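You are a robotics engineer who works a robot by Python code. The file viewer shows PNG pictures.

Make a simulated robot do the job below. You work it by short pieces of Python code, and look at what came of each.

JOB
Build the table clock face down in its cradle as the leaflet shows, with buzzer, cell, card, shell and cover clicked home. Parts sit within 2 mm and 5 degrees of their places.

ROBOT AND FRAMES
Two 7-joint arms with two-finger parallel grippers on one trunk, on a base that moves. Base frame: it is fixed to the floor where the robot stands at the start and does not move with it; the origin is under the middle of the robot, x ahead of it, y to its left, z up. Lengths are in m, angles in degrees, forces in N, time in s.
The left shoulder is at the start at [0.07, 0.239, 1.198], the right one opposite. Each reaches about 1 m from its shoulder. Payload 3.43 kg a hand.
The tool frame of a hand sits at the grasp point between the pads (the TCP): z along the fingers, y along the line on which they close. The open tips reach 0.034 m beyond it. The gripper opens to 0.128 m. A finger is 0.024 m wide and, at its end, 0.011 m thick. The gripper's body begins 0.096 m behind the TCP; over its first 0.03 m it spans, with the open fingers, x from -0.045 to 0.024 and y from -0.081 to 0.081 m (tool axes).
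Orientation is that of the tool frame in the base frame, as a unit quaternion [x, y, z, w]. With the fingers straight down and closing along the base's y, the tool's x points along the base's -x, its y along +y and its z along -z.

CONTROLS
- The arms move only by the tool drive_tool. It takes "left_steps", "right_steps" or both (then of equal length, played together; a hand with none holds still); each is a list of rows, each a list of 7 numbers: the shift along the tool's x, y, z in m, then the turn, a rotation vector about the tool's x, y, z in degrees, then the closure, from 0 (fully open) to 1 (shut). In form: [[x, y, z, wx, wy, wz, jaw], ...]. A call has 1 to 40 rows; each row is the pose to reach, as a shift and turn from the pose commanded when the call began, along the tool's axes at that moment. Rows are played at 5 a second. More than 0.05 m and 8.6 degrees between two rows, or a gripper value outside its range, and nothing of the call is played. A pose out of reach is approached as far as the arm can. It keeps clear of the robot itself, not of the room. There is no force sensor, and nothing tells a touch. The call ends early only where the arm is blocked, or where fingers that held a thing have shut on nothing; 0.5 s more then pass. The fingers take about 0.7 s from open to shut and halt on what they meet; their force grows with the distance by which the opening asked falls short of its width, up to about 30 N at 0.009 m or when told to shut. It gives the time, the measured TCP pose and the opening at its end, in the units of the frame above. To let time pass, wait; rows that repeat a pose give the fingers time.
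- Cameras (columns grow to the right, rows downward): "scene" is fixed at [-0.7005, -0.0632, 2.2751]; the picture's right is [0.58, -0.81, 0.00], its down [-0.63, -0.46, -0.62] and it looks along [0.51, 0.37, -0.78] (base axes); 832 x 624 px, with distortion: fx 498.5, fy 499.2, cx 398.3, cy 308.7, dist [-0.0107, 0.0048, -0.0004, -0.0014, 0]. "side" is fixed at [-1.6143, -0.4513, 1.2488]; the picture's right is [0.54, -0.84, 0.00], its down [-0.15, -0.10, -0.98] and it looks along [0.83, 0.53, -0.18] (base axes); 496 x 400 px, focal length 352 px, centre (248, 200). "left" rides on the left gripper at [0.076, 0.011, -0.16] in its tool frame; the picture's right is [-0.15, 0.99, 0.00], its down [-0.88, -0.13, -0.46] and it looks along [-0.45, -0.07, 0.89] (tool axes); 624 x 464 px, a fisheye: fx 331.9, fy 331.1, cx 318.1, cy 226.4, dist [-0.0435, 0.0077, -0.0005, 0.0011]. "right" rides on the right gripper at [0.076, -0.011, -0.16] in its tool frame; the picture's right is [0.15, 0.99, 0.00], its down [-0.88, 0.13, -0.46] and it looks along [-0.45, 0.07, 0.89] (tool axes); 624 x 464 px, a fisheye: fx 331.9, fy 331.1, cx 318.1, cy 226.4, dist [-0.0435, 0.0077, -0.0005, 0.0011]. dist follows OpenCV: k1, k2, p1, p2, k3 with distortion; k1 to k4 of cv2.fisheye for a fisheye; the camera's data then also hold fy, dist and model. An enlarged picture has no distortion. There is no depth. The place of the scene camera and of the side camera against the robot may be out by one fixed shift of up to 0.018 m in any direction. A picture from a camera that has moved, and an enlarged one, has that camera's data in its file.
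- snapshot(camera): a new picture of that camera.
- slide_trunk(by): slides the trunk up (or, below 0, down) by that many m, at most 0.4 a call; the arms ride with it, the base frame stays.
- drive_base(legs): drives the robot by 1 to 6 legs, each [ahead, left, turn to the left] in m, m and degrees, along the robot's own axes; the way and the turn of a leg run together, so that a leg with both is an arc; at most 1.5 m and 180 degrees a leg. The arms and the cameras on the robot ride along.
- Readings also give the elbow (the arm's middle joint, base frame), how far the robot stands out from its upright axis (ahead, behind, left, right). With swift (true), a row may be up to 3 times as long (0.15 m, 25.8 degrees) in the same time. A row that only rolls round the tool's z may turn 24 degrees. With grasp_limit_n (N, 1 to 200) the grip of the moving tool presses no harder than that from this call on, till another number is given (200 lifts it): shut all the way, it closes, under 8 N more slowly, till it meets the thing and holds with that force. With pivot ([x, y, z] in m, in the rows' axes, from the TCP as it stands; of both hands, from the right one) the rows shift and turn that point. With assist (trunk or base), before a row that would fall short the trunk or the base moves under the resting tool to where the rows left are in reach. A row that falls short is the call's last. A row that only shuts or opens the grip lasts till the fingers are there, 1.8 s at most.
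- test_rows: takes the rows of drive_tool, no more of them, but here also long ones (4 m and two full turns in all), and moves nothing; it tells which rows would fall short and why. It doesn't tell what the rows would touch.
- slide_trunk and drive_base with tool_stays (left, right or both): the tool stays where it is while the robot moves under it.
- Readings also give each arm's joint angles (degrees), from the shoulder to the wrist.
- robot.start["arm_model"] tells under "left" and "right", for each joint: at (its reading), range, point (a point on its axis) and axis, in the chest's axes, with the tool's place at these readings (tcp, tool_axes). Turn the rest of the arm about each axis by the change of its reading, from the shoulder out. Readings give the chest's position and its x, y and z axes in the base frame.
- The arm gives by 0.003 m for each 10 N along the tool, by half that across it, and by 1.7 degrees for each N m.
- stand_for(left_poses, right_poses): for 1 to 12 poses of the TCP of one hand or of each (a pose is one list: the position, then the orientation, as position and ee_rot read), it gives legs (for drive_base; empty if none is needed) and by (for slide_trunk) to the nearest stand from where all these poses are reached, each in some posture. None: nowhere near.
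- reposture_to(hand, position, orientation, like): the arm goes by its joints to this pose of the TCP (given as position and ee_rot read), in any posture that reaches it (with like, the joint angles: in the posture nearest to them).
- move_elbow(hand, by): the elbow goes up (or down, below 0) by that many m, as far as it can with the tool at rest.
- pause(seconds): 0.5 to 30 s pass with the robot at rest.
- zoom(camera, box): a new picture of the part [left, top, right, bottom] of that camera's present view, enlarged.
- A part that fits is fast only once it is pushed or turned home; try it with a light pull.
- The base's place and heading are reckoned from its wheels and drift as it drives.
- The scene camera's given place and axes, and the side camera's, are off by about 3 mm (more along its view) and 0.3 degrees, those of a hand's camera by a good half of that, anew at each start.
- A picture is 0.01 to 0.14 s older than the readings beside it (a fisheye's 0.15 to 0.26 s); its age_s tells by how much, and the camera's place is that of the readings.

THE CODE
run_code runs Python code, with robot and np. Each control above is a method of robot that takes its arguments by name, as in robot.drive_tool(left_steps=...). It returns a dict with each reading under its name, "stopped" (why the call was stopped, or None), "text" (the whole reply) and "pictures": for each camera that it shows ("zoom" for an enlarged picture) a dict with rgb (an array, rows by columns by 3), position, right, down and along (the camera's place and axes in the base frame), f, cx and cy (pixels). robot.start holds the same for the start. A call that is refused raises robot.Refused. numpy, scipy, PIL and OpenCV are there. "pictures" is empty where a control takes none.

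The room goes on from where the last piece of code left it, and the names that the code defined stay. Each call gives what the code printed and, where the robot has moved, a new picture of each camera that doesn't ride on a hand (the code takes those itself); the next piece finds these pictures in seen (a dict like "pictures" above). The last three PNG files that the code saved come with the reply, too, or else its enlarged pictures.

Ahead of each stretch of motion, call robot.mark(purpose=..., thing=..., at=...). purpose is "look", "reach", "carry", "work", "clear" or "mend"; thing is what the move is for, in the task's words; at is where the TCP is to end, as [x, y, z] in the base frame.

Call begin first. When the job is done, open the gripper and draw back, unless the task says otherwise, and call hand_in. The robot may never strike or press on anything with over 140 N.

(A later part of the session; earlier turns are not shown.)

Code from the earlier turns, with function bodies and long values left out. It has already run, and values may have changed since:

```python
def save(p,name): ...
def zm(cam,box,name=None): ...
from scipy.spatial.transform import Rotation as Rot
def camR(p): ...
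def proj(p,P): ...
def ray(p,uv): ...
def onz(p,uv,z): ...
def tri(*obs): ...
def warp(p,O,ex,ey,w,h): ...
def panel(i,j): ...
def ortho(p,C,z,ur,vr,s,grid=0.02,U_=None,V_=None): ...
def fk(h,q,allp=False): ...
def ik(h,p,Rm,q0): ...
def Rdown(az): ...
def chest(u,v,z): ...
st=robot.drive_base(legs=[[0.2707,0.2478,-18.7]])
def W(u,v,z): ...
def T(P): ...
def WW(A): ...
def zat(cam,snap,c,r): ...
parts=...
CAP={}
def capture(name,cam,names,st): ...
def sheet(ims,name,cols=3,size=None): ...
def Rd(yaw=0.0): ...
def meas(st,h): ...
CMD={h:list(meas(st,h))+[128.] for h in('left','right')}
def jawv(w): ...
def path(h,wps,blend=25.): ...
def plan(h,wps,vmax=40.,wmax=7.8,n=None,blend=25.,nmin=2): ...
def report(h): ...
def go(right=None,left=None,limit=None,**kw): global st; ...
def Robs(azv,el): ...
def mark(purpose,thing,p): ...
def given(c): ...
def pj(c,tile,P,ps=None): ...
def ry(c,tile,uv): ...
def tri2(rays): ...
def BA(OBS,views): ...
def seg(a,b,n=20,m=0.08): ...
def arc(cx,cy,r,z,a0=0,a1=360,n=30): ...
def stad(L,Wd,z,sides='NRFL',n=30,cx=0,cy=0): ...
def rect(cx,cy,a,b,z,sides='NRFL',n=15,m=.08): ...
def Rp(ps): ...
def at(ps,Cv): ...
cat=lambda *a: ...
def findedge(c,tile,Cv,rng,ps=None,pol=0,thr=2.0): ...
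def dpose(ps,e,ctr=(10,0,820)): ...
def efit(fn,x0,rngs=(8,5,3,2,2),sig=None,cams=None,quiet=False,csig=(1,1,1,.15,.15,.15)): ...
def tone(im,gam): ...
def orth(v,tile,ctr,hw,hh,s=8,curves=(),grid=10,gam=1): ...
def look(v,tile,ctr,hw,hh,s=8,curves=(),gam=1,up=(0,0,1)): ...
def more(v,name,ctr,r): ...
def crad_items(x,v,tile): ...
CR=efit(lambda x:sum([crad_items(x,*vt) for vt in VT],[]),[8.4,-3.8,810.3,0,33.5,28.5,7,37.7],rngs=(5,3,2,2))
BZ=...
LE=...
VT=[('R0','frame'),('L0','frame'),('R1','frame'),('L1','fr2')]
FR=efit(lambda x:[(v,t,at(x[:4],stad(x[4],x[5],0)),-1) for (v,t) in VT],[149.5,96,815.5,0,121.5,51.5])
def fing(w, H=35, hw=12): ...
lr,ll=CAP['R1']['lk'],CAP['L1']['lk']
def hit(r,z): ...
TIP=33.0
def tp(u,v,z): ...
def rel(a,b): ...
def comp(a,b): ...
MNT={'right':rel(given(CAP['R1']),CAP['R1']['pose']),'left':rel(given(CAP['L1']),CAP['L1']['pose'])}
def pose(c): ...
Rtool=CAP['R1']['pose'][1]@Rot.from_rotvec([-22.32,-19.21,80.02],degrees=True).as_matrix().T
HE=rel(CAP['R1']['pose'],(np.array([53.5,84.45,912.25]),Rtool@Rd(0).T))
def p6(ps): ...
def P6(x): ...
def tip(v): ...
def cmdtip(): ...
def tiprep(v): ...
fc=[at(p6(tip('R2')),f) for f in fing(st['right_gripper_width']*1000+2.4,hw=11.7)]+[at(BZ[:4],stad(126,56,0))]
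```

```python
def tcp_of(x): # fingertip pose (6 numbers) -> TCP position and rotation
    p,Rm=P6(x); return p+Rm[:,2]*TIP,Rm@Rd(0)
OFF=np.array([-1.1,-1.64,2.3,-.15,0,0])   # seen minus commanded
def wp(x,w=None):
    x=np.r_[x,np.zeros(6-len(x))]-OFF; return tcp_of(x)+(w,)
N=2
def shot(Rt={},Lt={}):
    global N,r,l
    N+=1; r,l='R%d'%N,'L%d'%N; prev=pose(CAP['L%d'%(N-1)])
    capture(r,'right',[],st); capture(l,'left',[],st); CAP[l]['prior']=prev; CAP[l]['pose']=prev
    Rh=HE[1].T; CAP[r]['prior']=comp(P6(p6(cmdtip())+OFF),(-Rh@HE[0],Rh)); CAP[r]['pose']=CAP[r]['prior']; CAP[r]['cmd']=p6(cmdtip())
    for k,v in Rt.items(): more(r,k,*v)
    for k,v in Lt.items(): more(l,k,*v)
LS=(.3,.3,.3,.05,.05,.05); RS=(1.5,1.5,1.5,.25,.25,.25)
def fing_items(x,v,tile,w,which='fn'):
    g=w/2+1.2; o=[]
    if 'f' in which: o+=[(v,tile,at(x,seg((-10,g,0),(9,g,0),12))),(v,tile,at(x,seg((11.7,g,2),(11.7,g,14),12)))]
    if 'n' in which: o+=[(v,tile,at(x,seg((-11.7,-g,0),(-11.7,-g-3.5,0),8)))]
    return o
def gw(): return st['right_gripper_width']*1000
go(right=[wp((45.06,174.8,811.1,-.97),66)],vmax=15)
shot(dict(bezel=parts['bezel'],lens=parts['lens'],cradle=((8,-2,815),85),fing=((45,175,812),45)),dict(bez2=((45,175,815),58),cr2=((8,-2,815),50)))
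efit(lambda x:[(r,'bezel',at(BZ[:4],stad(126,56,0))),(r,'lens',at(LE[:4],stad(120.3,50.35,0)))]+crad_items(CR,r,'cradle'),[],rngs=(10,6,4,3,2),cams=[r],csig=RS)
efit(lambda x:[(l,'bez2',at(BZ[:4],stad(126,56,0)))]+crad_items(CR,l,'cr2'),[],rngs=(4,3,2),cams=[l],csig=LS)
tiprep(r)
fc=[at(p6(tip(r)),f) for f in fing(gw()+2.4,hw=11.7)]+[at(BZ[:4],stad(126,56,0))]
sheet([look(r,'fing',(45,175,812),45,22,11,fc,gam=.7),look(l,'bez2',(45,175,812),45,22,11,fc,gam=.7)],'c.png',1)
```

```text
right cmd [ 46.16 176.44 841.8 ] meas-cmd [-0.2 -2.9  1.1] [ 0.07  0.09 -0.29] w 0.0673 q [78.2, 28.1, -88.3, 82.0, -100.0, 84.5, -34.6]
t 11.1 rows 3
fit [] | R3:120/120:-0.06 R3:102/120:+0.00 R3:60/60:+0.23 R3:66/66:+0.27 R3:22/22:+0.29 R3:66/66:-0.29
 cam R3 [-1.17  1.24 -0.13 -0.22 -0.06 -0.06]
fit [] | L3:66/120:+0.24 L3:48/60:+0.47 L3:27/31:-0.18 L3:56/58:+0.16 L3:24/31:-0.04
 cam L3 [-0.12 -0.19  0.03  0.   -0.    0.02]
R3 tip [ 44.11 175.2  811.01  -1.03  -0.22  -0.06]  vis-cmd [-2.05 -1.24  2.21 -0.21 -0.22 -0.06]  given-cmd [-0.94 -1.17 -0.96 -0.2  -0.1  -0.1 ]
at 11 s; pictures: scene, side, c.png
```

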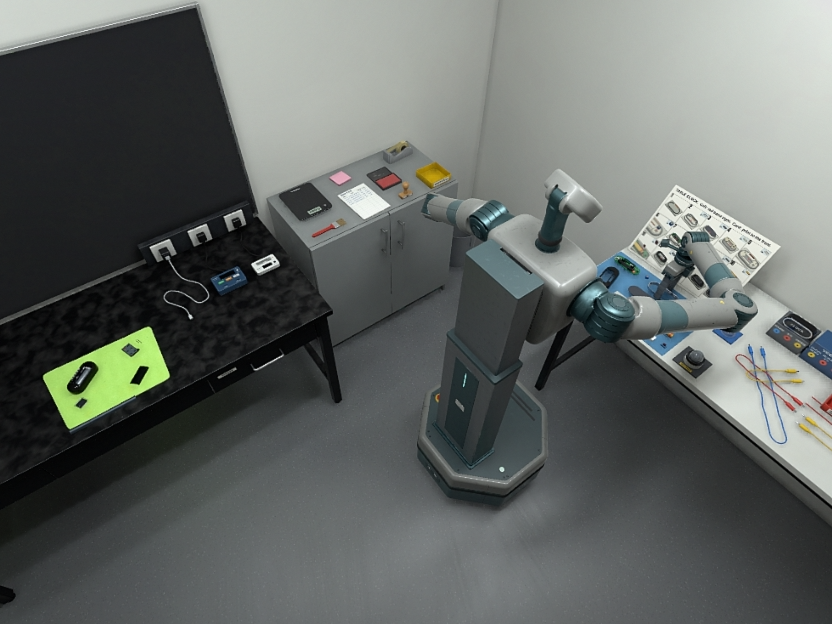

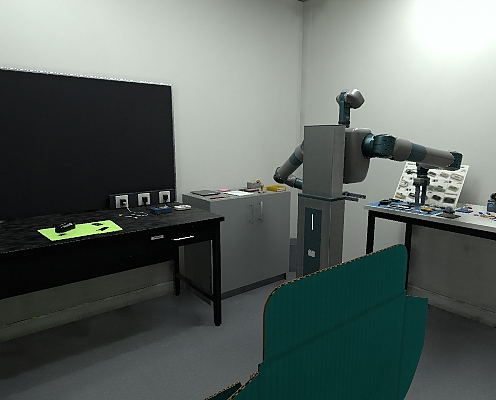

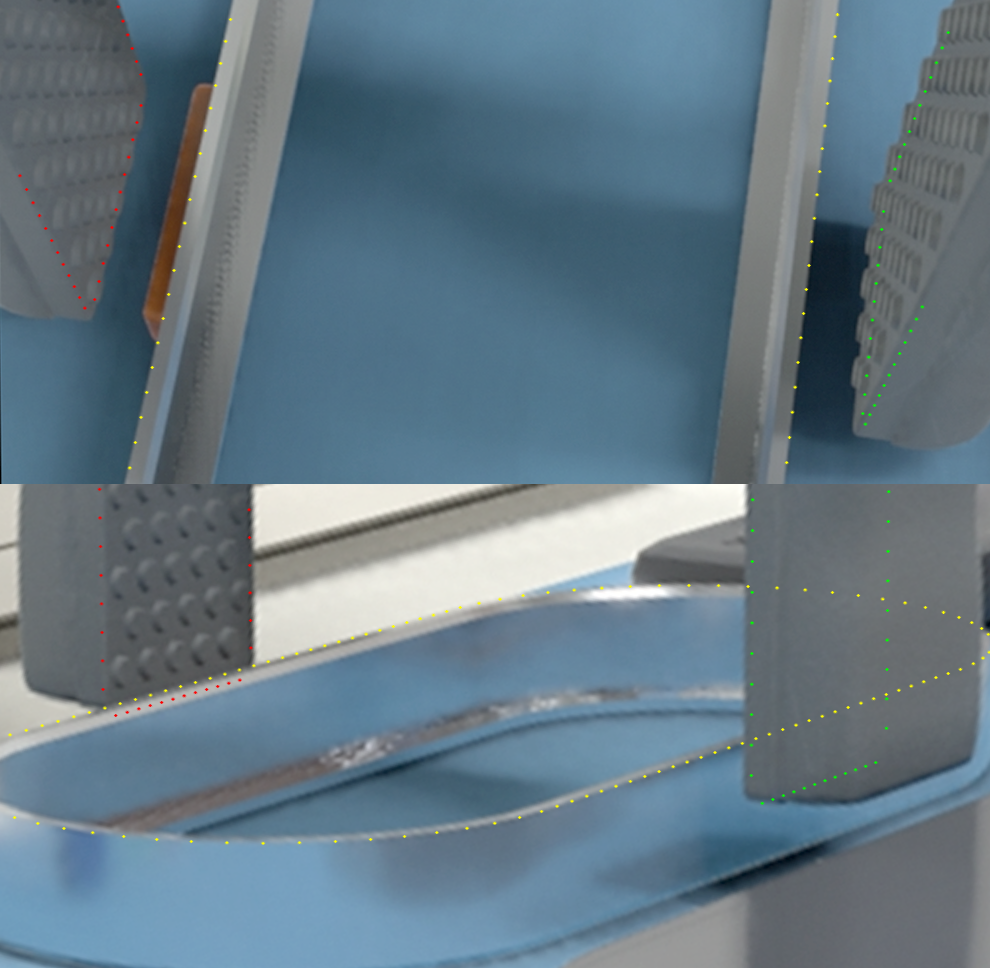

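```python
def grip(w,limit=None,n=1):
    global st
    a=dict(right_steps=[[0,0,0,0,0,0,jawv(w)]]*n)
    if limit: a['grasp_limit_n']=limit
    st=robot.drive_tool(**a); CMD['right'][2]=w; print('grip',st['right_gripper_width'],st['stopped'],st['time'])
grip(0,15)
OFF=np.array([-2.05,-1.24,2.21,-.2,0,0])
def std_shot(name,ctr,rad,fr=45):
    shot({name:(ctr,rad),'cradle':((8,-2,815),80),'fing':(ctr,fr)},{name:(ctr,min(rad,58)),'cr2':((8,-2,815),50)})
std_shot('bezel',(45,175,812),68); more(r,'lens',*parts['lens'])
efit(lambda x:[(r,'lens',at(LE[:4],stad(120.3,50.35,0)))]+crad_items(CR,r,'cradle'),[],rngs=(10,6,4,3,2),cams=[r],csig=RS)
efit(lambda x:crad_items(CR,l,'cr2'),[],rngs=(4,3,2),cams=[l],csig=LS)
tiprep(r)
B1=efit(lambda x:[(r,'bezel',at(x,stad(126,56,0))),(l,'bezel',at(x,stad(126,56,0)))],np.r_[BZ[:4],0,0])
fc=[at(p6(tip(r)),f) for f in fing(gw()+2.4,hw=11.7)]+[at(B1,stad(126,56,0))]
sheet([look(r,'fing',(45,175,812),45,22,11,fc,gam=.7),look(l,'bezel',(45,175,812),45,22,11,fc,gam=.7)],'c.png',1)
```

```text
grip 0.0577 None 11.8
fit [] | R4:111/120:-0.09 R4:60/60:+0.27 R4:66/66:+0.31 R4:22/22:+0.29 R4:66/66:-0.11
 cam R4 [ 0.14  0.98 -1.18 -0.03 -0.04  0.17]
fit [] | L4:50/60:+0.22 L4:27/31:-0.20 L4:52/58:+0.16 L4:24/31:-0.08
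 cam L4 [-0.06 -0.11 -0.03  0.07  0.   -0.01]
R4 tip [ 44.37 176.3  809.89  -0.85  -0.03  -0.04]  vis-cmd [-1.79 -0.14  1.09 -0.03 -0.03 -0.04]  given-cmd [-1.3  -0.25 -1.27  0.1   0.01 -0.15]
fit [ 45.17 175.05 814.76  -1.14   0.    -0.04] | R4:116/120:-0.32 L4:56/120:+0.12
at 12 s; pictures: scene, side, c.png
```

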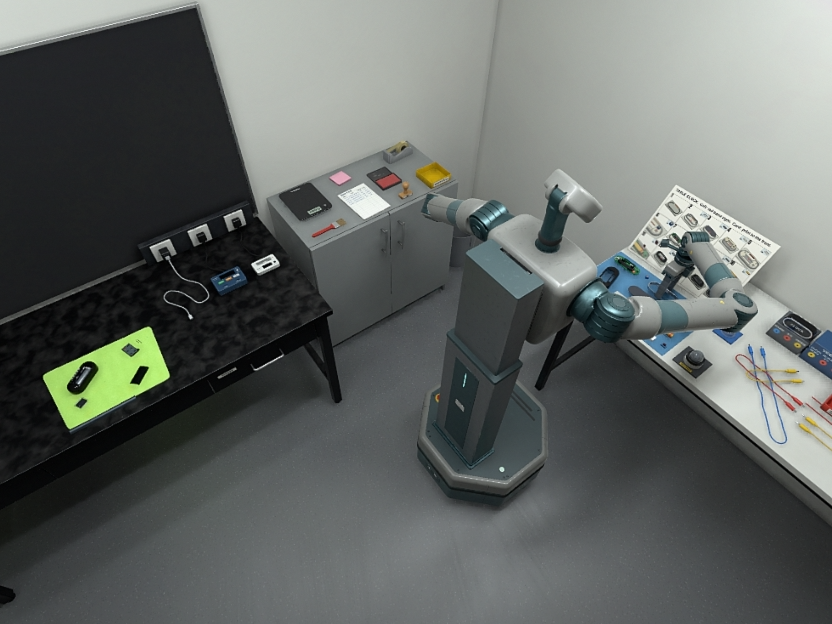

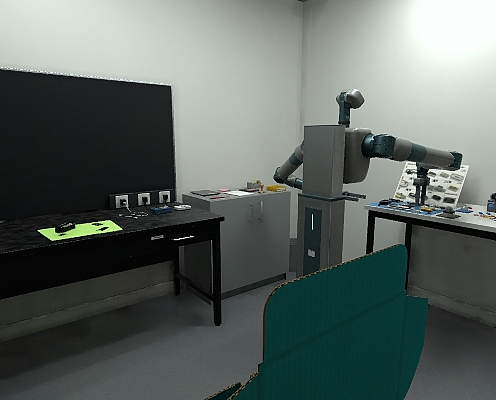

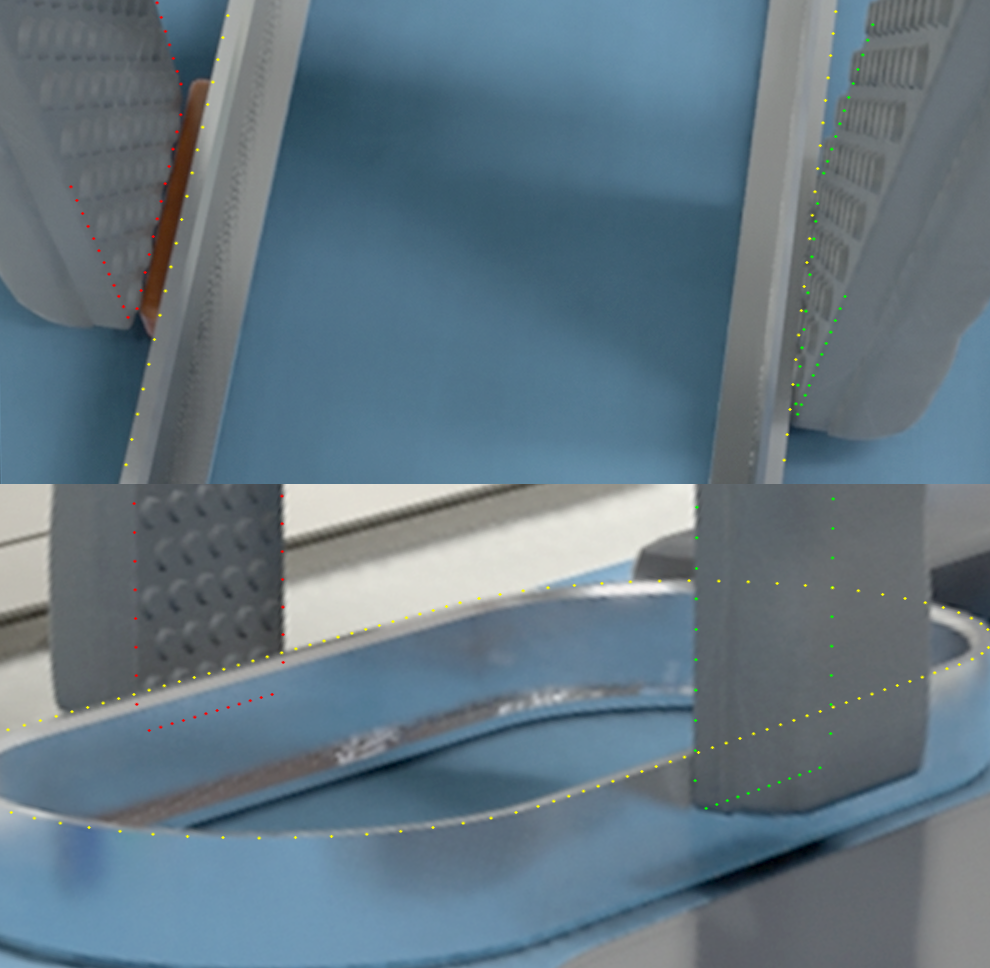

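```python
OFF=np.array([-1.79,-0.14,1.09,0,0,0])
def settle():
    global st
    st=robot.pause(seconds=0.5)
def inv(a): return -a[1].T@a[0],a[1].T
def tipfor(part6): return p6(comp(P6(part6),inv(HOLD)))
HOLD=rel(tip(r),P6([45.15,175.0,814.4,-1.1,0,0]))
mark('carry','bezel ring',tp(8,-3,818))
a=p6(tip(r)); t=tipfor([8.62,-4.13,832.6,-.05,0,0])
go(right=[wp(a+[0,0,38,0,0,0]),wp(t+[0,0,20,0,0,0]),wp(t)],vmax=28,blend=18); settle()
def cshot(zc,fr=45,lr=50): shot({'cradle':((8,-2,zc),80),'fing':((8,-4,zc),fr),'lens':parts['lens']},{'cr2':((8,-2,zc-4),lr)})
cshot(822)
efit(lambda x:[(r,'lens',at(LE[:4],stad(120.3,50.35,0)))]+crad_items(CR,r,'cradle')[:2],[],rngs=(6,4,3,2),cams=[r],csig=RS)
efit(lambda x:crad_items(CR,l,'cr2'),[],rngs=(3,2),cams=[l],csig=LS)
tiprep(r)
b0=p6(comp(tip(r),HOLD)); print(b0)
B1=efit(lambda x:[(r,'cradle',at(x,stad(126,56,0))),(l,'cr2',at(x,stad(126,56,0)))],b0,rngs=(4,3,2))
fc=[at(B1,stad(126,56,0)),at(B1,stad(126,56,-12)),at(CR[:4],stad(136.6,66.6,7.05,'NRL'))]
sheet([orth(r,'cradle',(8,-4,B1[2]),75,42,7,fc),look(l,'cr2',(8,-4,822),50,25,10.5,fc,gam=.7)],'c.png',1)
```

```text
right cmd [  9.58  -2.69 860.  ] meas-cmd [-0.6 -1.2  1.3] [-0.36 -0.1  -0.  ] w 0.058 q [76.9, 34.3, -89.8, 118.1, -102.7, 88.8, -6.3]
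t 14.7 rows 12
fit [] | R5:94/120:-0.08 R5:51/60:+0.17 R5:33/70:-0.00
 cam R5 [ 0.35  0.93 -0.73 -0.49 -0.08  0.07]
fit [] | L5:11/60:-0.60 L5:15/31:-0.28 L5:50/58:+0.07 L5:20/31:+0.08
 cam L5 [ 0.01 -0.11 -0.03  0.01 -0.   -0.  ]
R5 tip [  8.43  -3.46 827.36   0.27  -0.52  -0.13]  vis-cmd [-1.18 -0.76  0.36  0.07 -0.49 -0.08]  given-cmd [-0.69 -1.14 -0.76  0.02 -0.44 -0.1 ]
[  9.226   -4.7058 831.8835   0.0239  -0.4869  -0.0825]
fit [  9.19  -4.55 832.08   0.1   -0.56   0.17] | R5:107/120:-0.46 L5:55/120:+0.04
at 15 s; pictures: scene, side, c.png
```

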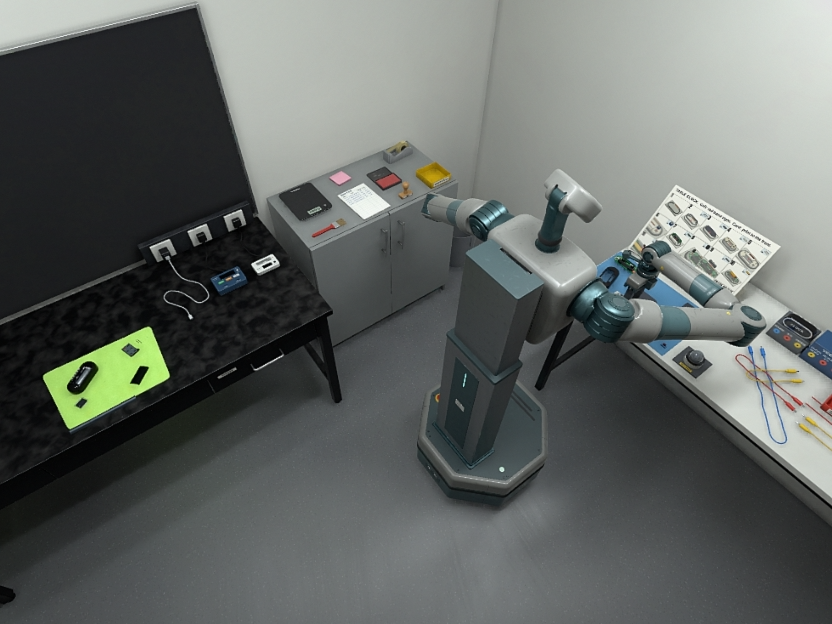

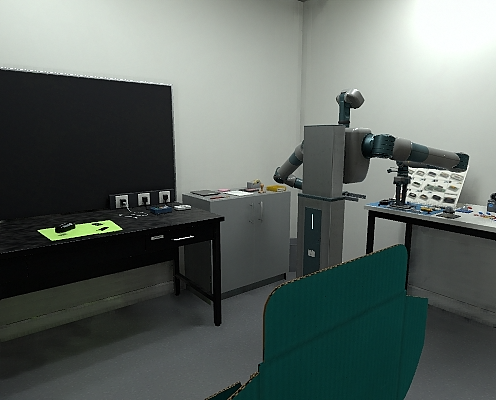

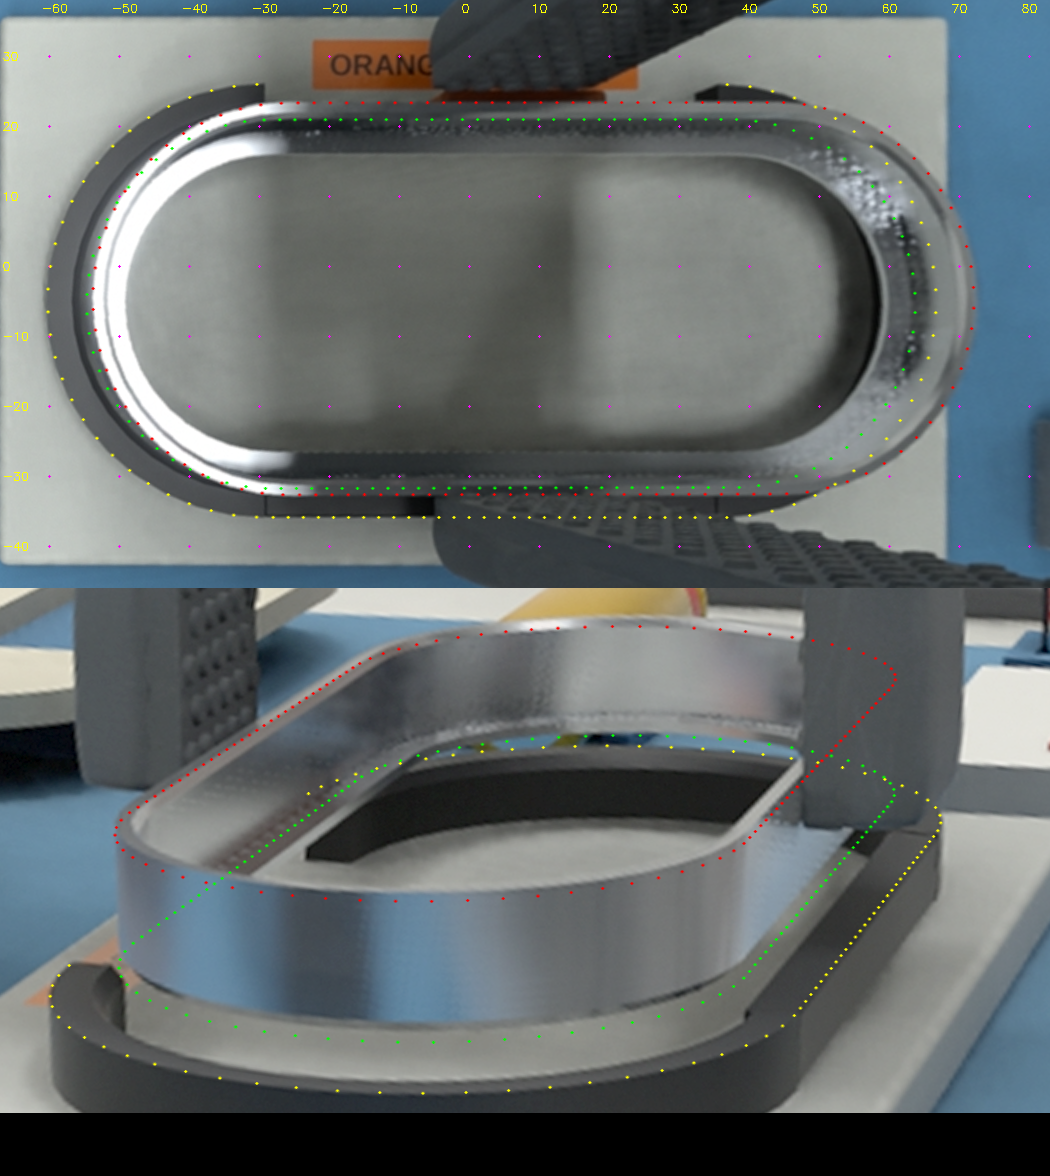

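```python
def nudge(d,w=None): return tcp_of(p6(cmdtip())+np.r_[d,np.zeros(6-len(d))])+(w,)
OFF=np.array([-1.45,-0.76,1.05,0.07,-0.49,-0.08])
go(right=[nudge([-.3,.45,-3,-.15,.5,0]),nudge([-.3,.45,-10.2,-.15,.5,0])],vmax=5,blend=1); settle()
cshot(820)
def plate_items(v,tile,sides='NF'): return [(v,tile,at(CR[:4],rect(0,PL[0],PL[1],PL[2],-.3,sides)),-1)]
PL=efit(lambda x:[(v,t,at(CR[:4],rect(0,x[0],x[1],x[2],-.3,s)),-1) for v,t,s in[('R0','cradle','FL'),('R1','cradle','NRL'),('L0','cradle','NR'),('R4','cradle','NR')]],[2,151,87.5])
efit(lambda x:[(r,'lens',at(LE[:4],stad(120.3,50.35,0)))]+crad_items(CR,r,'cradle')[:2]+plate_items(r,'cradle','NRFL'),[],rngs=(6,4,3,2),cams=[r],csig=RS)
efit(lambda x:crad_items(CR,l,'cr2')[2:3],[],rngs=(3,2),cams=[l],csig=LS)
tiprep(r)
b0=p6(comp(tip(r),HOLD)); print(b0)
B1=efit(lambda x:[(r,'cradle',at(x[:6],stad(126+x[6],56+x[6],0))),(l,'cr2',at(x[:6],stad(126,56,0)))],np.r_[b0,0],rngs=(5,4,3,2))[:6]
fc=[at(B1,stad(126,56,0)),at(CR[:4],stad(136.6,66.6,7.05,'NRL'))]+[at(p6(tip(r)),f) for f in fing(gw()+2.4,hw=11.7)]
sheet([orth(r,'cradle',(8,-4,B1[2]),75,42,7,fc),look(l,'cr2',(8,-4,818),50,25,10.5,fc,gam=.7)],'c.png',1)
```

```text
right cmd [  9.28  -2.52 849.8 ] meas-cmd [-0.5 -0.7  0.9] [-0.15  0.1   0.15] w 0.058 q [76.0, 34.2, -90.3, 118.0, -104.6, 88.1, -6.2]
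t 16.5 rows 5
fit [  1.91 150.81  87.26] | R0:30/30:+0.10 R1:26/45:+0.22 L0:26/30:-0.35 R4:29/30:-0.00
fit [] | R6:93/120:+0.04 R6:45/60:+0.49 R6:49/70:-0.00 R6:34/60:-0.13
 cam R6 [ 0.6   0.26 -0.23  0.02  0.06  0.17]
fit [] | L6:47/58:+0.01
 cam L6 [ 0.02 -0.02 -0.02 -0.   -0.    0.  ]
R6 tip [  8.22  -2.47 817.54   0.29  -0.    -0.07]  vis-cmd [-1.09 -0.22  0.74  0.24 -0.47 -0.02]  given-cmd [-0.41 -0.87  1.02  0.15 -0.35 -0.  ]
[  9.0222  -3.7564 822.0531   0.0366   0.0293  -0.0207]
fit [  9.18  -3.6  822.3    0.15  -0.72   0.28   0.43] | R6:110/120:+0.02 L6:66/120:+0.04
at 17 s; pictures: scene, side, c.png
```

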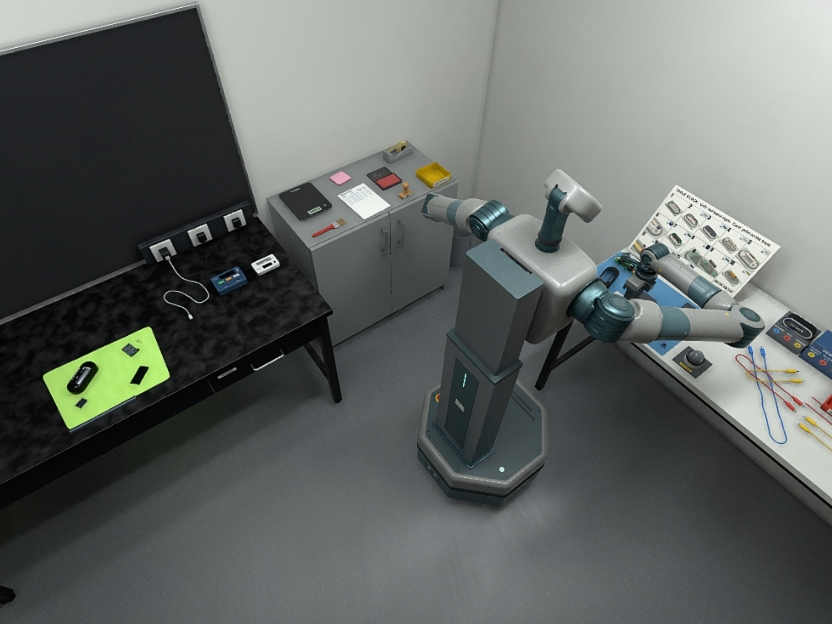

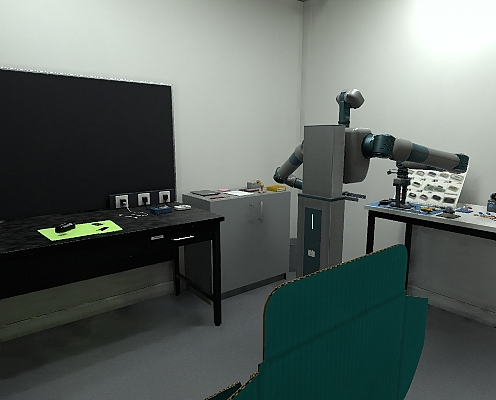

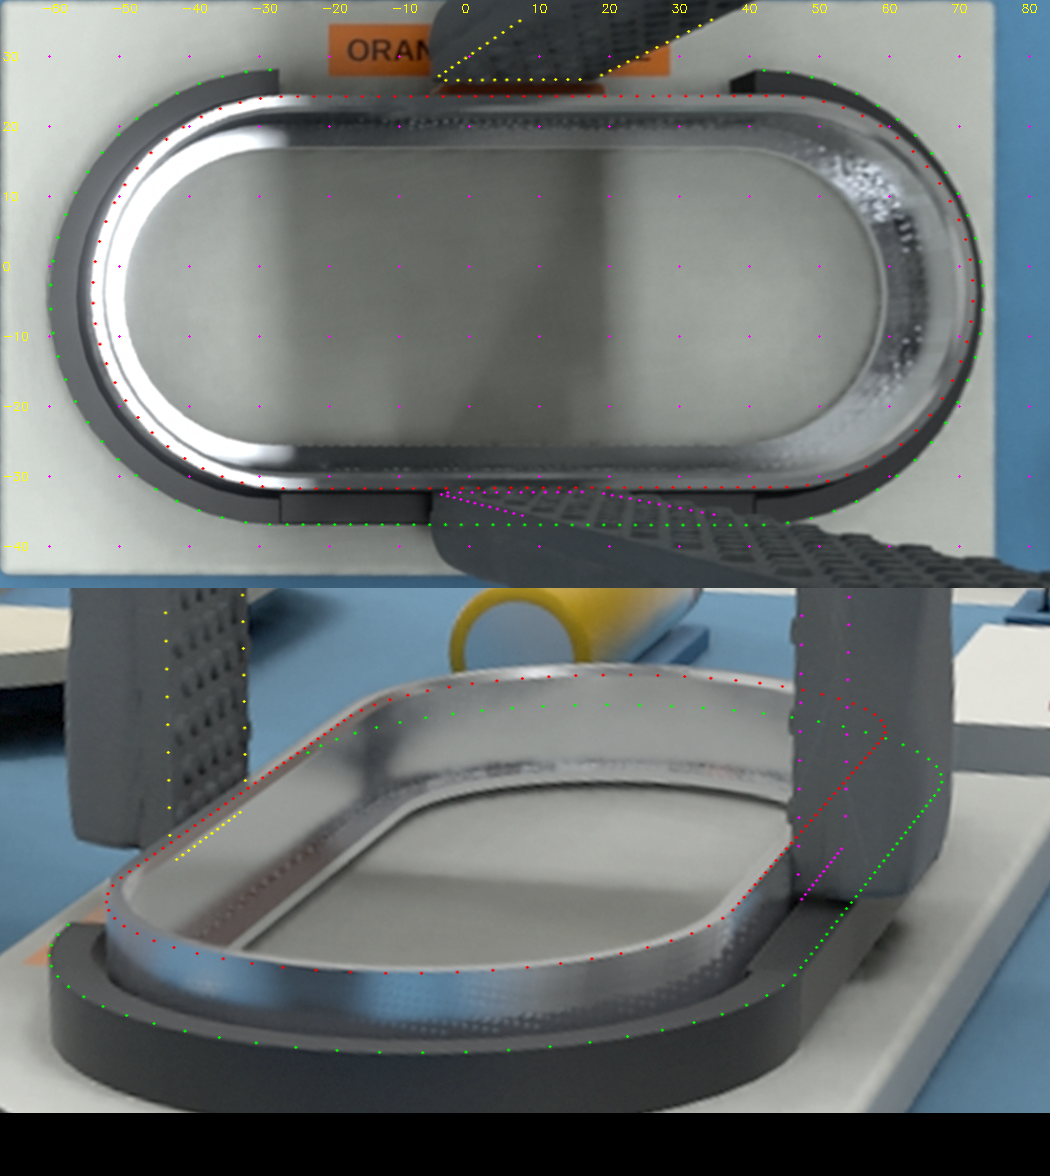

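```python
mark('clear','bezel ring',tp(8,-3,835))
grip(65)
OFF=np.array([-1.5,-0.3,1.1,0.1,-0.25,-0.04])
mark('reach','lens',tp(8.7,95.7,810.8))
go(right=[nudge([0,0,22]),wp((8.72,95.68,835,-.15),63),wp((8.72,95.68,810.7,-.15),62)],vmax=30,blend=12); settle()
shot({'cradle':((8,-2,818),80),'lens':((8,96,813),68),'frame':parts['frame'],'cube':parts['cube']},{'cr2':((8,-2,816),50),'lens':((8,96,813),55)})
efit(lambda x:[(r,'lens',at(LE[:4],stad(120.3,50.35,0)))]+crad_items(CR,r,'cradle')[:3]+plate_items(r,'cradle','NR'),[],rngs=(6,4,3,2),cams=[r],csig=RS)
efit(lambda x:crad_items(CR,l,'cr2')[2:3]+[(l,'lens',at(LE[:4],stad(120.3,50.35,0,'RF')))],[],rngs=(3,2),cams=[l],csig=LS)
tiprep(r)
B1=efit(lambda x:[(r,'cradle',at(x[:6],stad(126+x[6],56+x[6],0))),(l,'cr2',at(x[:6],stad(126,56,0)))],[9,-3.8,822.5,0,0,0,0],rngs=(5,4,3,2))[:6]
fc=[at(B1,stad(126,56,0)),at(LE[:4],stad(120.3,50.35,0)),at(LE[:4],stad(120.3,50.35,-2,'NL'))]+[at(p6(tip(r)),f) for f in fing(gw()+2.4,hw=11.7)]
sheet([orth(r,'cradle',(8,-4,B1[2]),75,38,7,fc),look(l,'cr2',(8,-4,818),50,25,10.5,fc,gam=.7),look(l,'lens',(8,96,813),50,25,10.5,fc,gam=.7)],'c.png',1)
```

```text
grip 0.0649 None 17.7
right cmd [ 10.24  95.84 842.6 ] meas-cmd [-0.5 -1.2  1.8] [-0.16 -0.11  0.03] w 0.0617 q [77.3, 29.9, -89.7, 98.8, -102.0, 85.7, -20.6]
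t 19.8 rows 8
fit [] | R7:111/120:+0.09 R7:40/60:-0.04 R7:60/68:-0.01 R7:14/19:-0.07 R7:23/30:+0.14
 cam R7 [-0.8   0.13 -0.92 -0.09 -0.12  0.04]
fit [] | L7:51/58:-0.11 L7:37/60:-0.17
 cam L7 [ 0.22  0.1   0.21 -0.03  0.    0.02]
R7 tip [  8.3   95.53 809.91  -0.11  -0.09  -0.12]  vis-cmd [-1.92 -0.45  0.31  0.14 -0.34 -0.16]  given-cmd [-1.26  0.95 -1.51  0.15 -0.27 -0.17]
fit [  8.71  -3.77 822.7   -0.08   0.28   0.04   0.19] | R7:96/120:-0.00 L7:91/120:-0.02
at 20 s; pictures: scene, side, c.png
```

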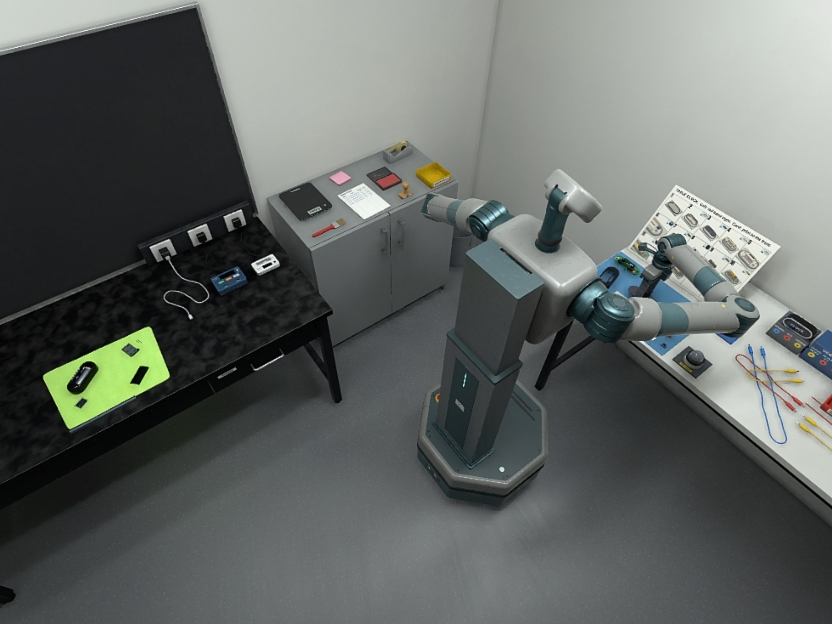

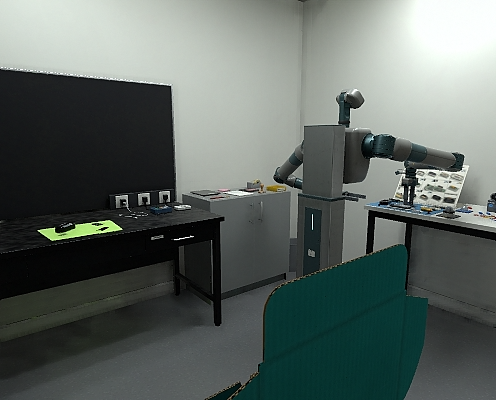

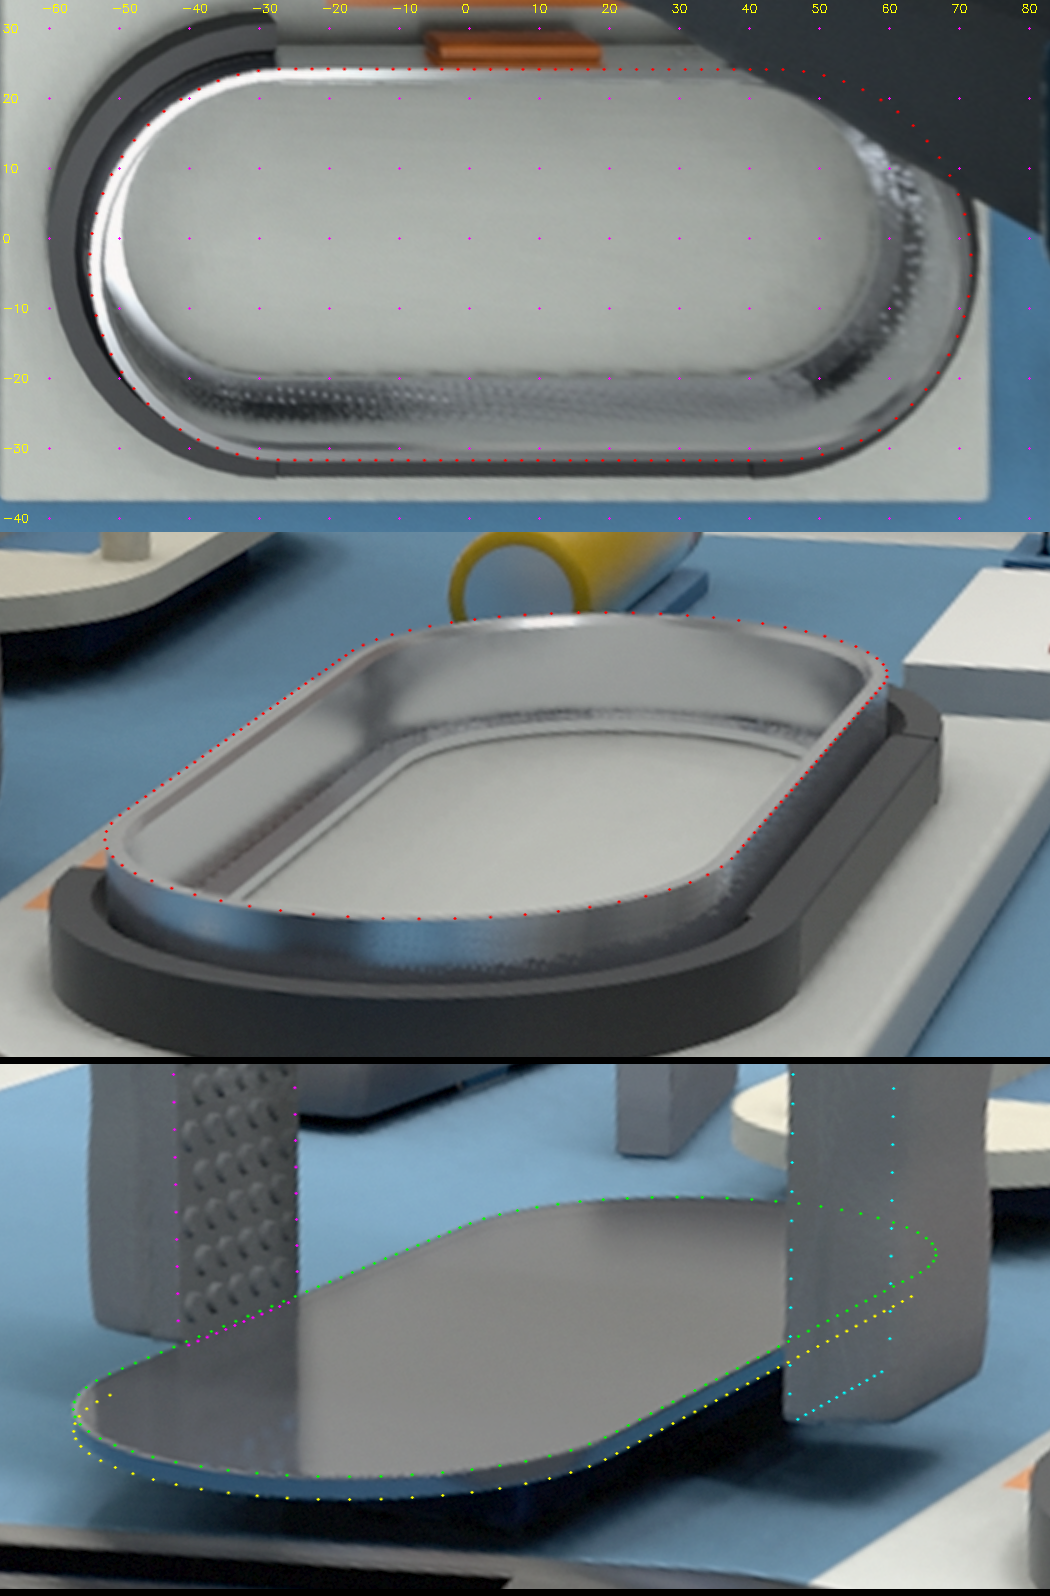

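```python
BC=np.array([8.71,-3.8,822.65,-.08])
def closeon(d,limit):
    global st
    p,Rm,_=nudge(d); p0,R0,w0=CMD['right']
    row=list(map(float,np.r_[R0.T@(p-p0)/1000,Rot.from_matrix(R0.T@Rm).as_rotvec(degrees=True)]))
    rows=([row+[jawv(w0-3)]] if np.any(d) else [])+[row+[1.0]]
    st=robot.drive_tool(right_steps=rows,grasp_limit_n=limit); CMD['right']=[p,Rm,0]; print('grip',st['right_gripper_width'],st['stopped'],st['time'])
closeon([.3,.1,.6],15)
assert 47<gw()<52
HOLD=rel(P6(p6(tip(r))+[.3,.1,.6,0,0,0]),P6(LE[:4]))
OFFC=np.array([-1.35,-0.45,0.8,0.17,-0.48,-0.05])
mark('carry','lens',tp(8.7,-3.8,823))
up=nudge([0,0,30]); OFF=OFFC.copy(); t=tipfor([BC[0],BC[1],829.5,BC[3],0,0])
go(right=[up,wp(t+[0,0,15,0,0,0]),wp(t)],vmax=25,blend=12); settle()
def cshot(zc,fr=45,lr=50): shot({'cradle':((8,-2,zc),80),'fing':((8,-4,zc),fr)},{'cr2':((8,-2,zc-4),lr)})
def locC(bez=True):
    efit(lambda x:crad_items(CR,r,'cradle')[:3]+plate_items(r,'cradle','NRFL')+([(r,'cradle',at(BC,stad(126.2,56.2,0)))] if bez else []),[],rngs=(6,4,3,2),cams=[r],csig=(1,1,1,.15,.15,.15))
    efit(lambda x:crad_items(CR,l,'cr2')[2:3],[],rngs=(3,2),cams=[l],csig=(.2,.2,.2,.02,.02,.02))
    tiprep(r)
cshot(824); locC()
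b0=p6(comp(tip(r),HOLD)); print(b0)
B1=efit(lambda x:[(r,'cradle',at(x[:6],stad(120.3+x[6],50.35+x[6],0))),(l,'cr2',at(x[:6],stad(120.3,50.35,0,'RF'))),(l,'cr2',at(x[:6],stad(120.3,50.35,-2,'NL')))],np.r_[b0,0],rngs=(5,4,3,2))[:6]
fc=[at(B1,stad(120.3,50.35,0)),at(BC,stad(126,56,0))]+[at(p6(tip(r)),f) for f in fing(gw()+2.4,hw=11.7)]
sheet([orth(r,'cradle',(8,-4,B1[2]),75,42,7,fc),look(l,'cr2',(8,-4,822),50,25,10.5,fc,gam=.7)],'c.png',1)
```

```text
grip 0.0497 None 21.3
right cmd [  9.9   -3.61 858.75] meas-cmd [-1.2 -2.3  0.1] [-0.32  0.16 -0.07] w 0.0497 q [77.1, 34.4, -90.5, 118.6, -103.4, 88.1, -5.4]
t 23.6 rows 9
fit [] | R8:34/60:-0.23 R8:47/70:-0.19 R8:7/9:-0.52 R8:33/60:-0.05 R8:83/120:+0.28
 cam R8 [-0.2  -0.17 -0.72 -0.02  0.   -0.11]
fit [] | L8:58/58:-0.01
 cam L8 [ 0.05 -0.04  0.1   0.   -0.01 -0.  ]
R8 tip [  8.41  -4.24 825.82  -0.16  -0.12  -0.11]  vis-cmd [-1.53 -0.85  0.07  0.06 -0.5  -0.05]  given-cmd [-1.53  0.5  -0.92  0.   -0.31  0.16]
[  8.5291  -4.2001 828.7746  -0.191   -0.024    0.0021]
fit [  8.78  -4.   829.17  -0.    -1.07  -0.29   0.16] | R8:103/120:-0.00 L8:11/60:-0.19 L8:17/60:+0.04
at 24 s; pictures: scene, side, c.png
```

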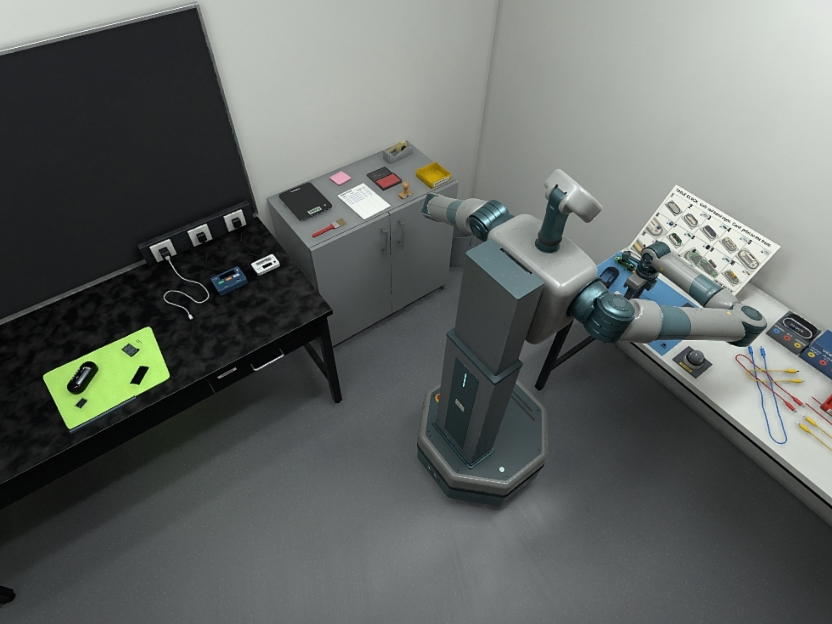

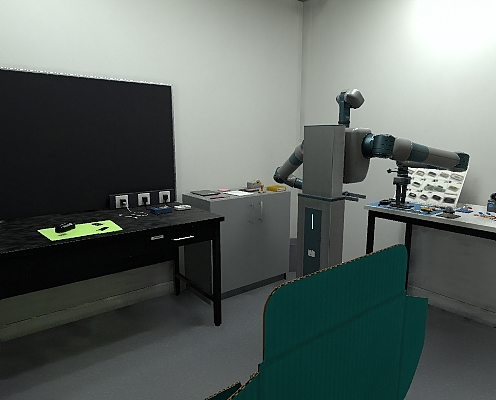

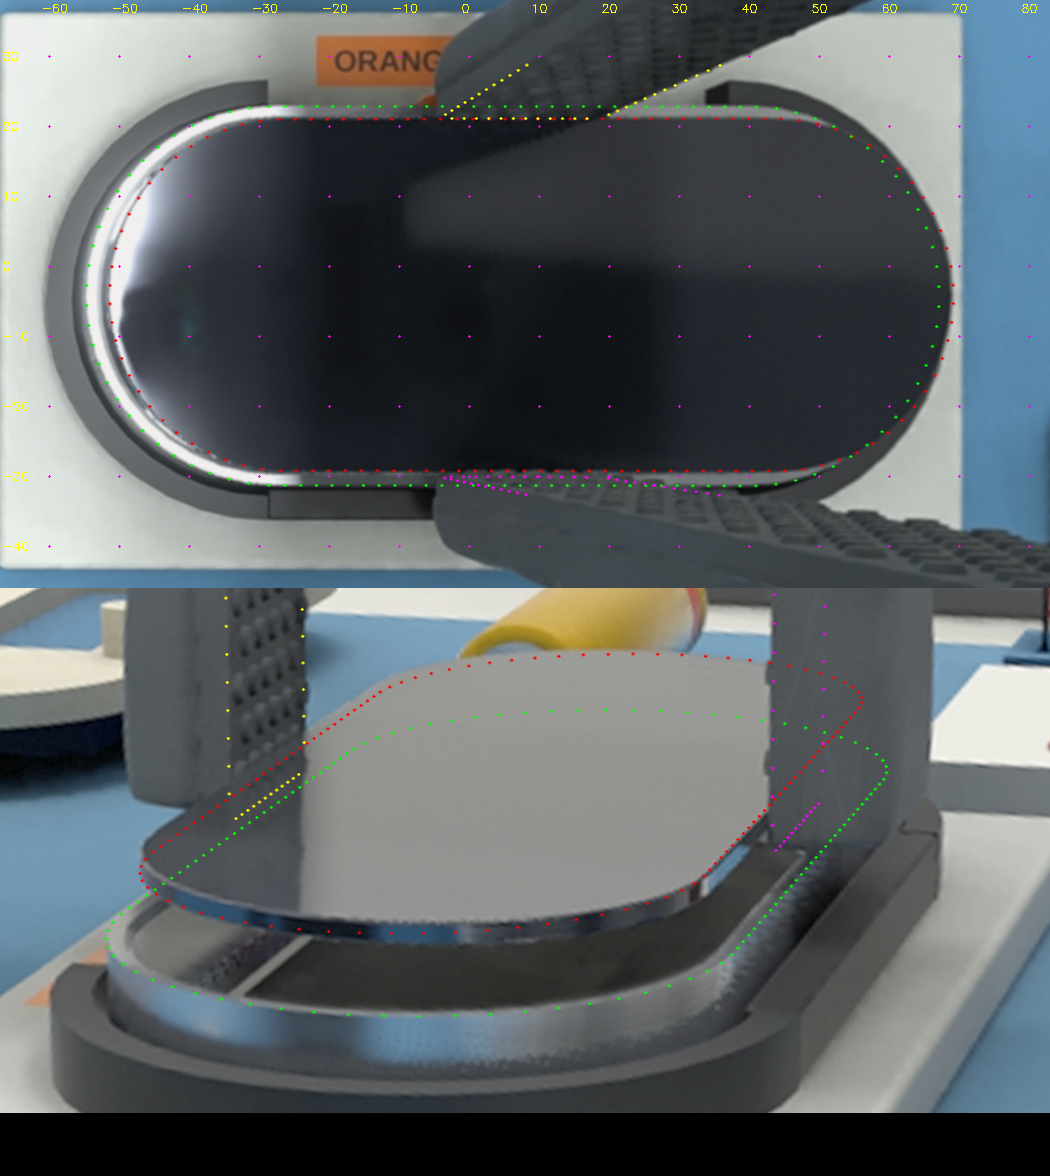

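```python
PS_=[2,2,2,1,.3,.3,.3]
B1=efit(lambda x:[(r,'cradle',at(x[:6],stad(120.3+x[6],50.35+x[6],0))),(l,'cr2',at(x[:6],stad(120.3,50.35,0,'NRFL')))],[8.4,-4,830,0,0,0,0],rngs=(3,2,2),sig=PS_)[:6]
fc=[at(B1,stad(120.3,50.35,0)),at(BC,stad(126,56,0))]+[at(p6(tip(r))+[0,0,.5,0,0,0],f) for f in fing(gw()+2.4,hw=11.7)]
sheet([orth(r,'cradle',(8,-4,B1[2]),68,32,9,fc),look(l,'cr2',(8,-4,825),45,22,13.5,fc,gam=.7)],'c.png',1)
```

```text
fit [  8.57  -4.1  829.89   0.03   0.53   0.08  -0.08] | R8:107/120:+0.01 L8:79/120:-0.17
at 24 s; pictures: c.png
```

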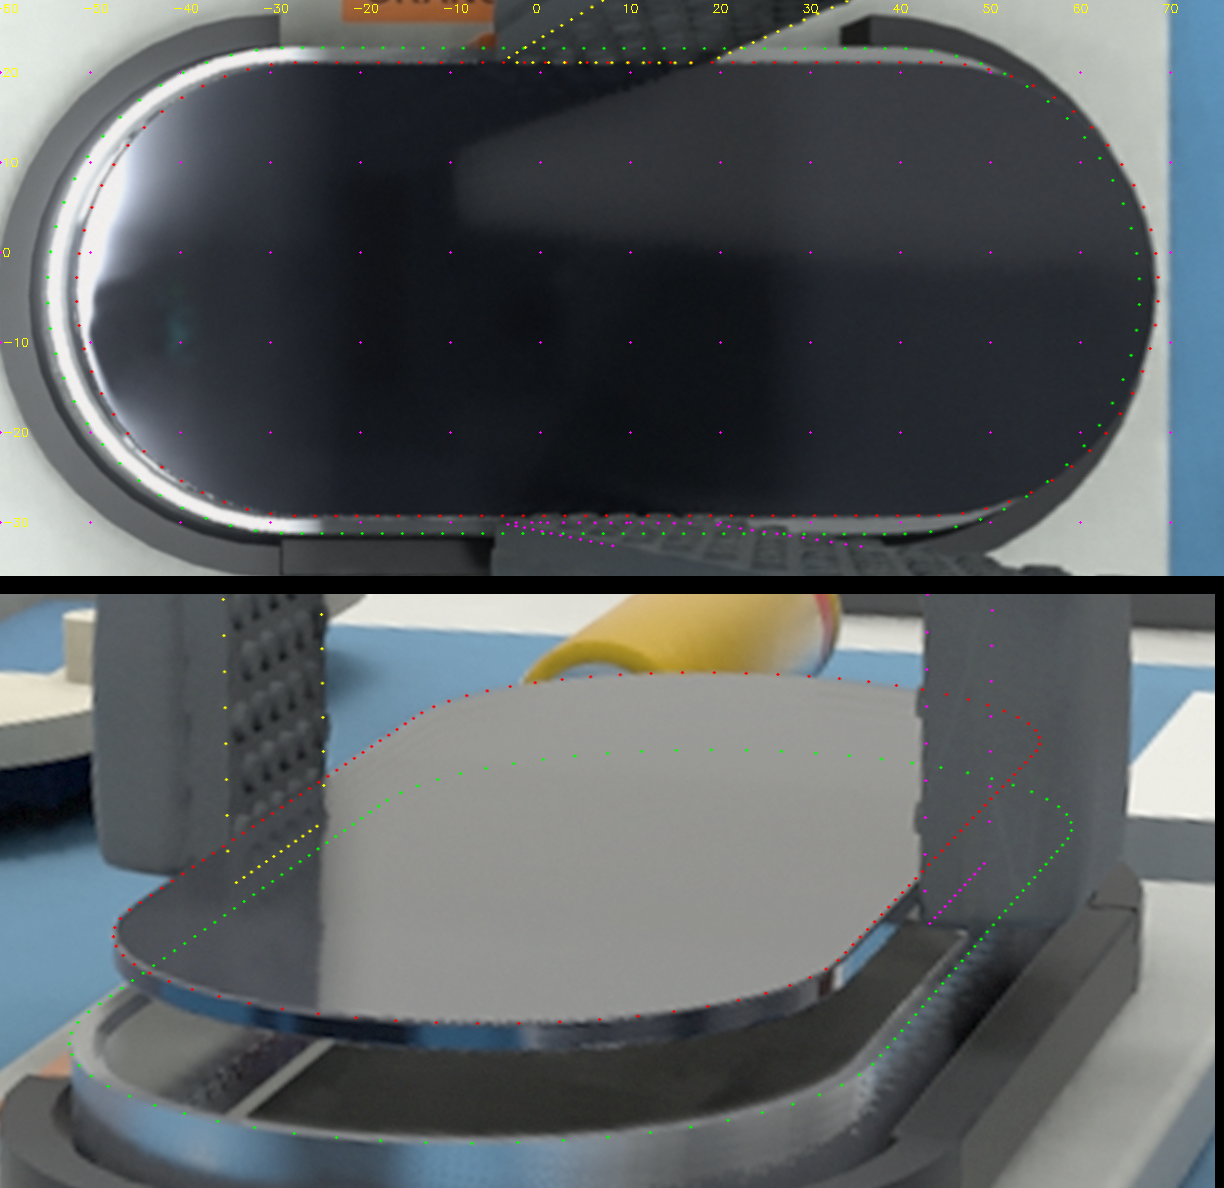

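```python
go(right=[nudge([.14,.25,-3.4,-.1,0,0])],vmax=4); settle()
cshot(824); locC()
B1=efit(lambda x:[(r,'cradle',at(x[:6],stad(120.3+x[6],50.35+x[6],0))),(l,'cr2',at(x[:6],stad(120.3,50.35,0,'NRFL')))],np.r_[B1+[.14,.25,-3.4,-.1,0,0],0],rngs=(3,2,2),sig=PS_)[:6]
fc=[at(B1,stad(120.3,50.35,0)),at(BC,stad(126,56,0))]
ims=[look(l,'cr2',(8,-4,822),45,22,12,fc,gam=.7)]
if np.hypot(*(B1[:2]-BC[:2]))<0.45:
    mark('clear','lens',tp(8.7,-3.8,823))
    grip(56); cshot(820); locC()
    ims+=[look(l,'cr2',(8,-4,822),45,22,12,gam=.7),orth(r,'cradle',(8,-4,814),68,32,8,[at(BC,stad(120.3,50.35,-8.5))],gam=.7)]
sheet(ims,'c.png',1)
```

```text
right cmd [ 10.04  -3.36 855.35] meas-cmd [-0.1 -1.2  1.5] [-0.23  0.09  0.03] w 0.0497 q [76.8, 34.4, -90.7, 118.5, -103.8, 87.9, -5.5]
t 25.2 rows 3
fit [] | R9:36/60:+0.01 R9:53/70:-0.10 R9:8/9:-0.57 R9:33/60:-0.18 R9:103/120:+0.17
 cam R9 [-0.4  -0.53 -0.53 -0.02 -0.   -0.06]
fit [] | L9:58/58:-0.01
 cam L9 [-0.01  0.01 -0.04 -0.    0.    0.  ]
R9 tip [  8.36  -4.26 822.62  -0.21  -0.11  -0.12]  vis-cmd [-1.72 -1.12  0.27  0.11 -0.5  -0.05]  given-cmd [-2.37 -0.95 -1.56  0.12 -0.3   0.11]
fit [  8.43  -4.2  826.66  -0.12   0.69   0.1   -0.26] | R9:107/120:+0.06 L9:79/120:-0.07
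at 26 s; pictures: scene, side, c.png
```

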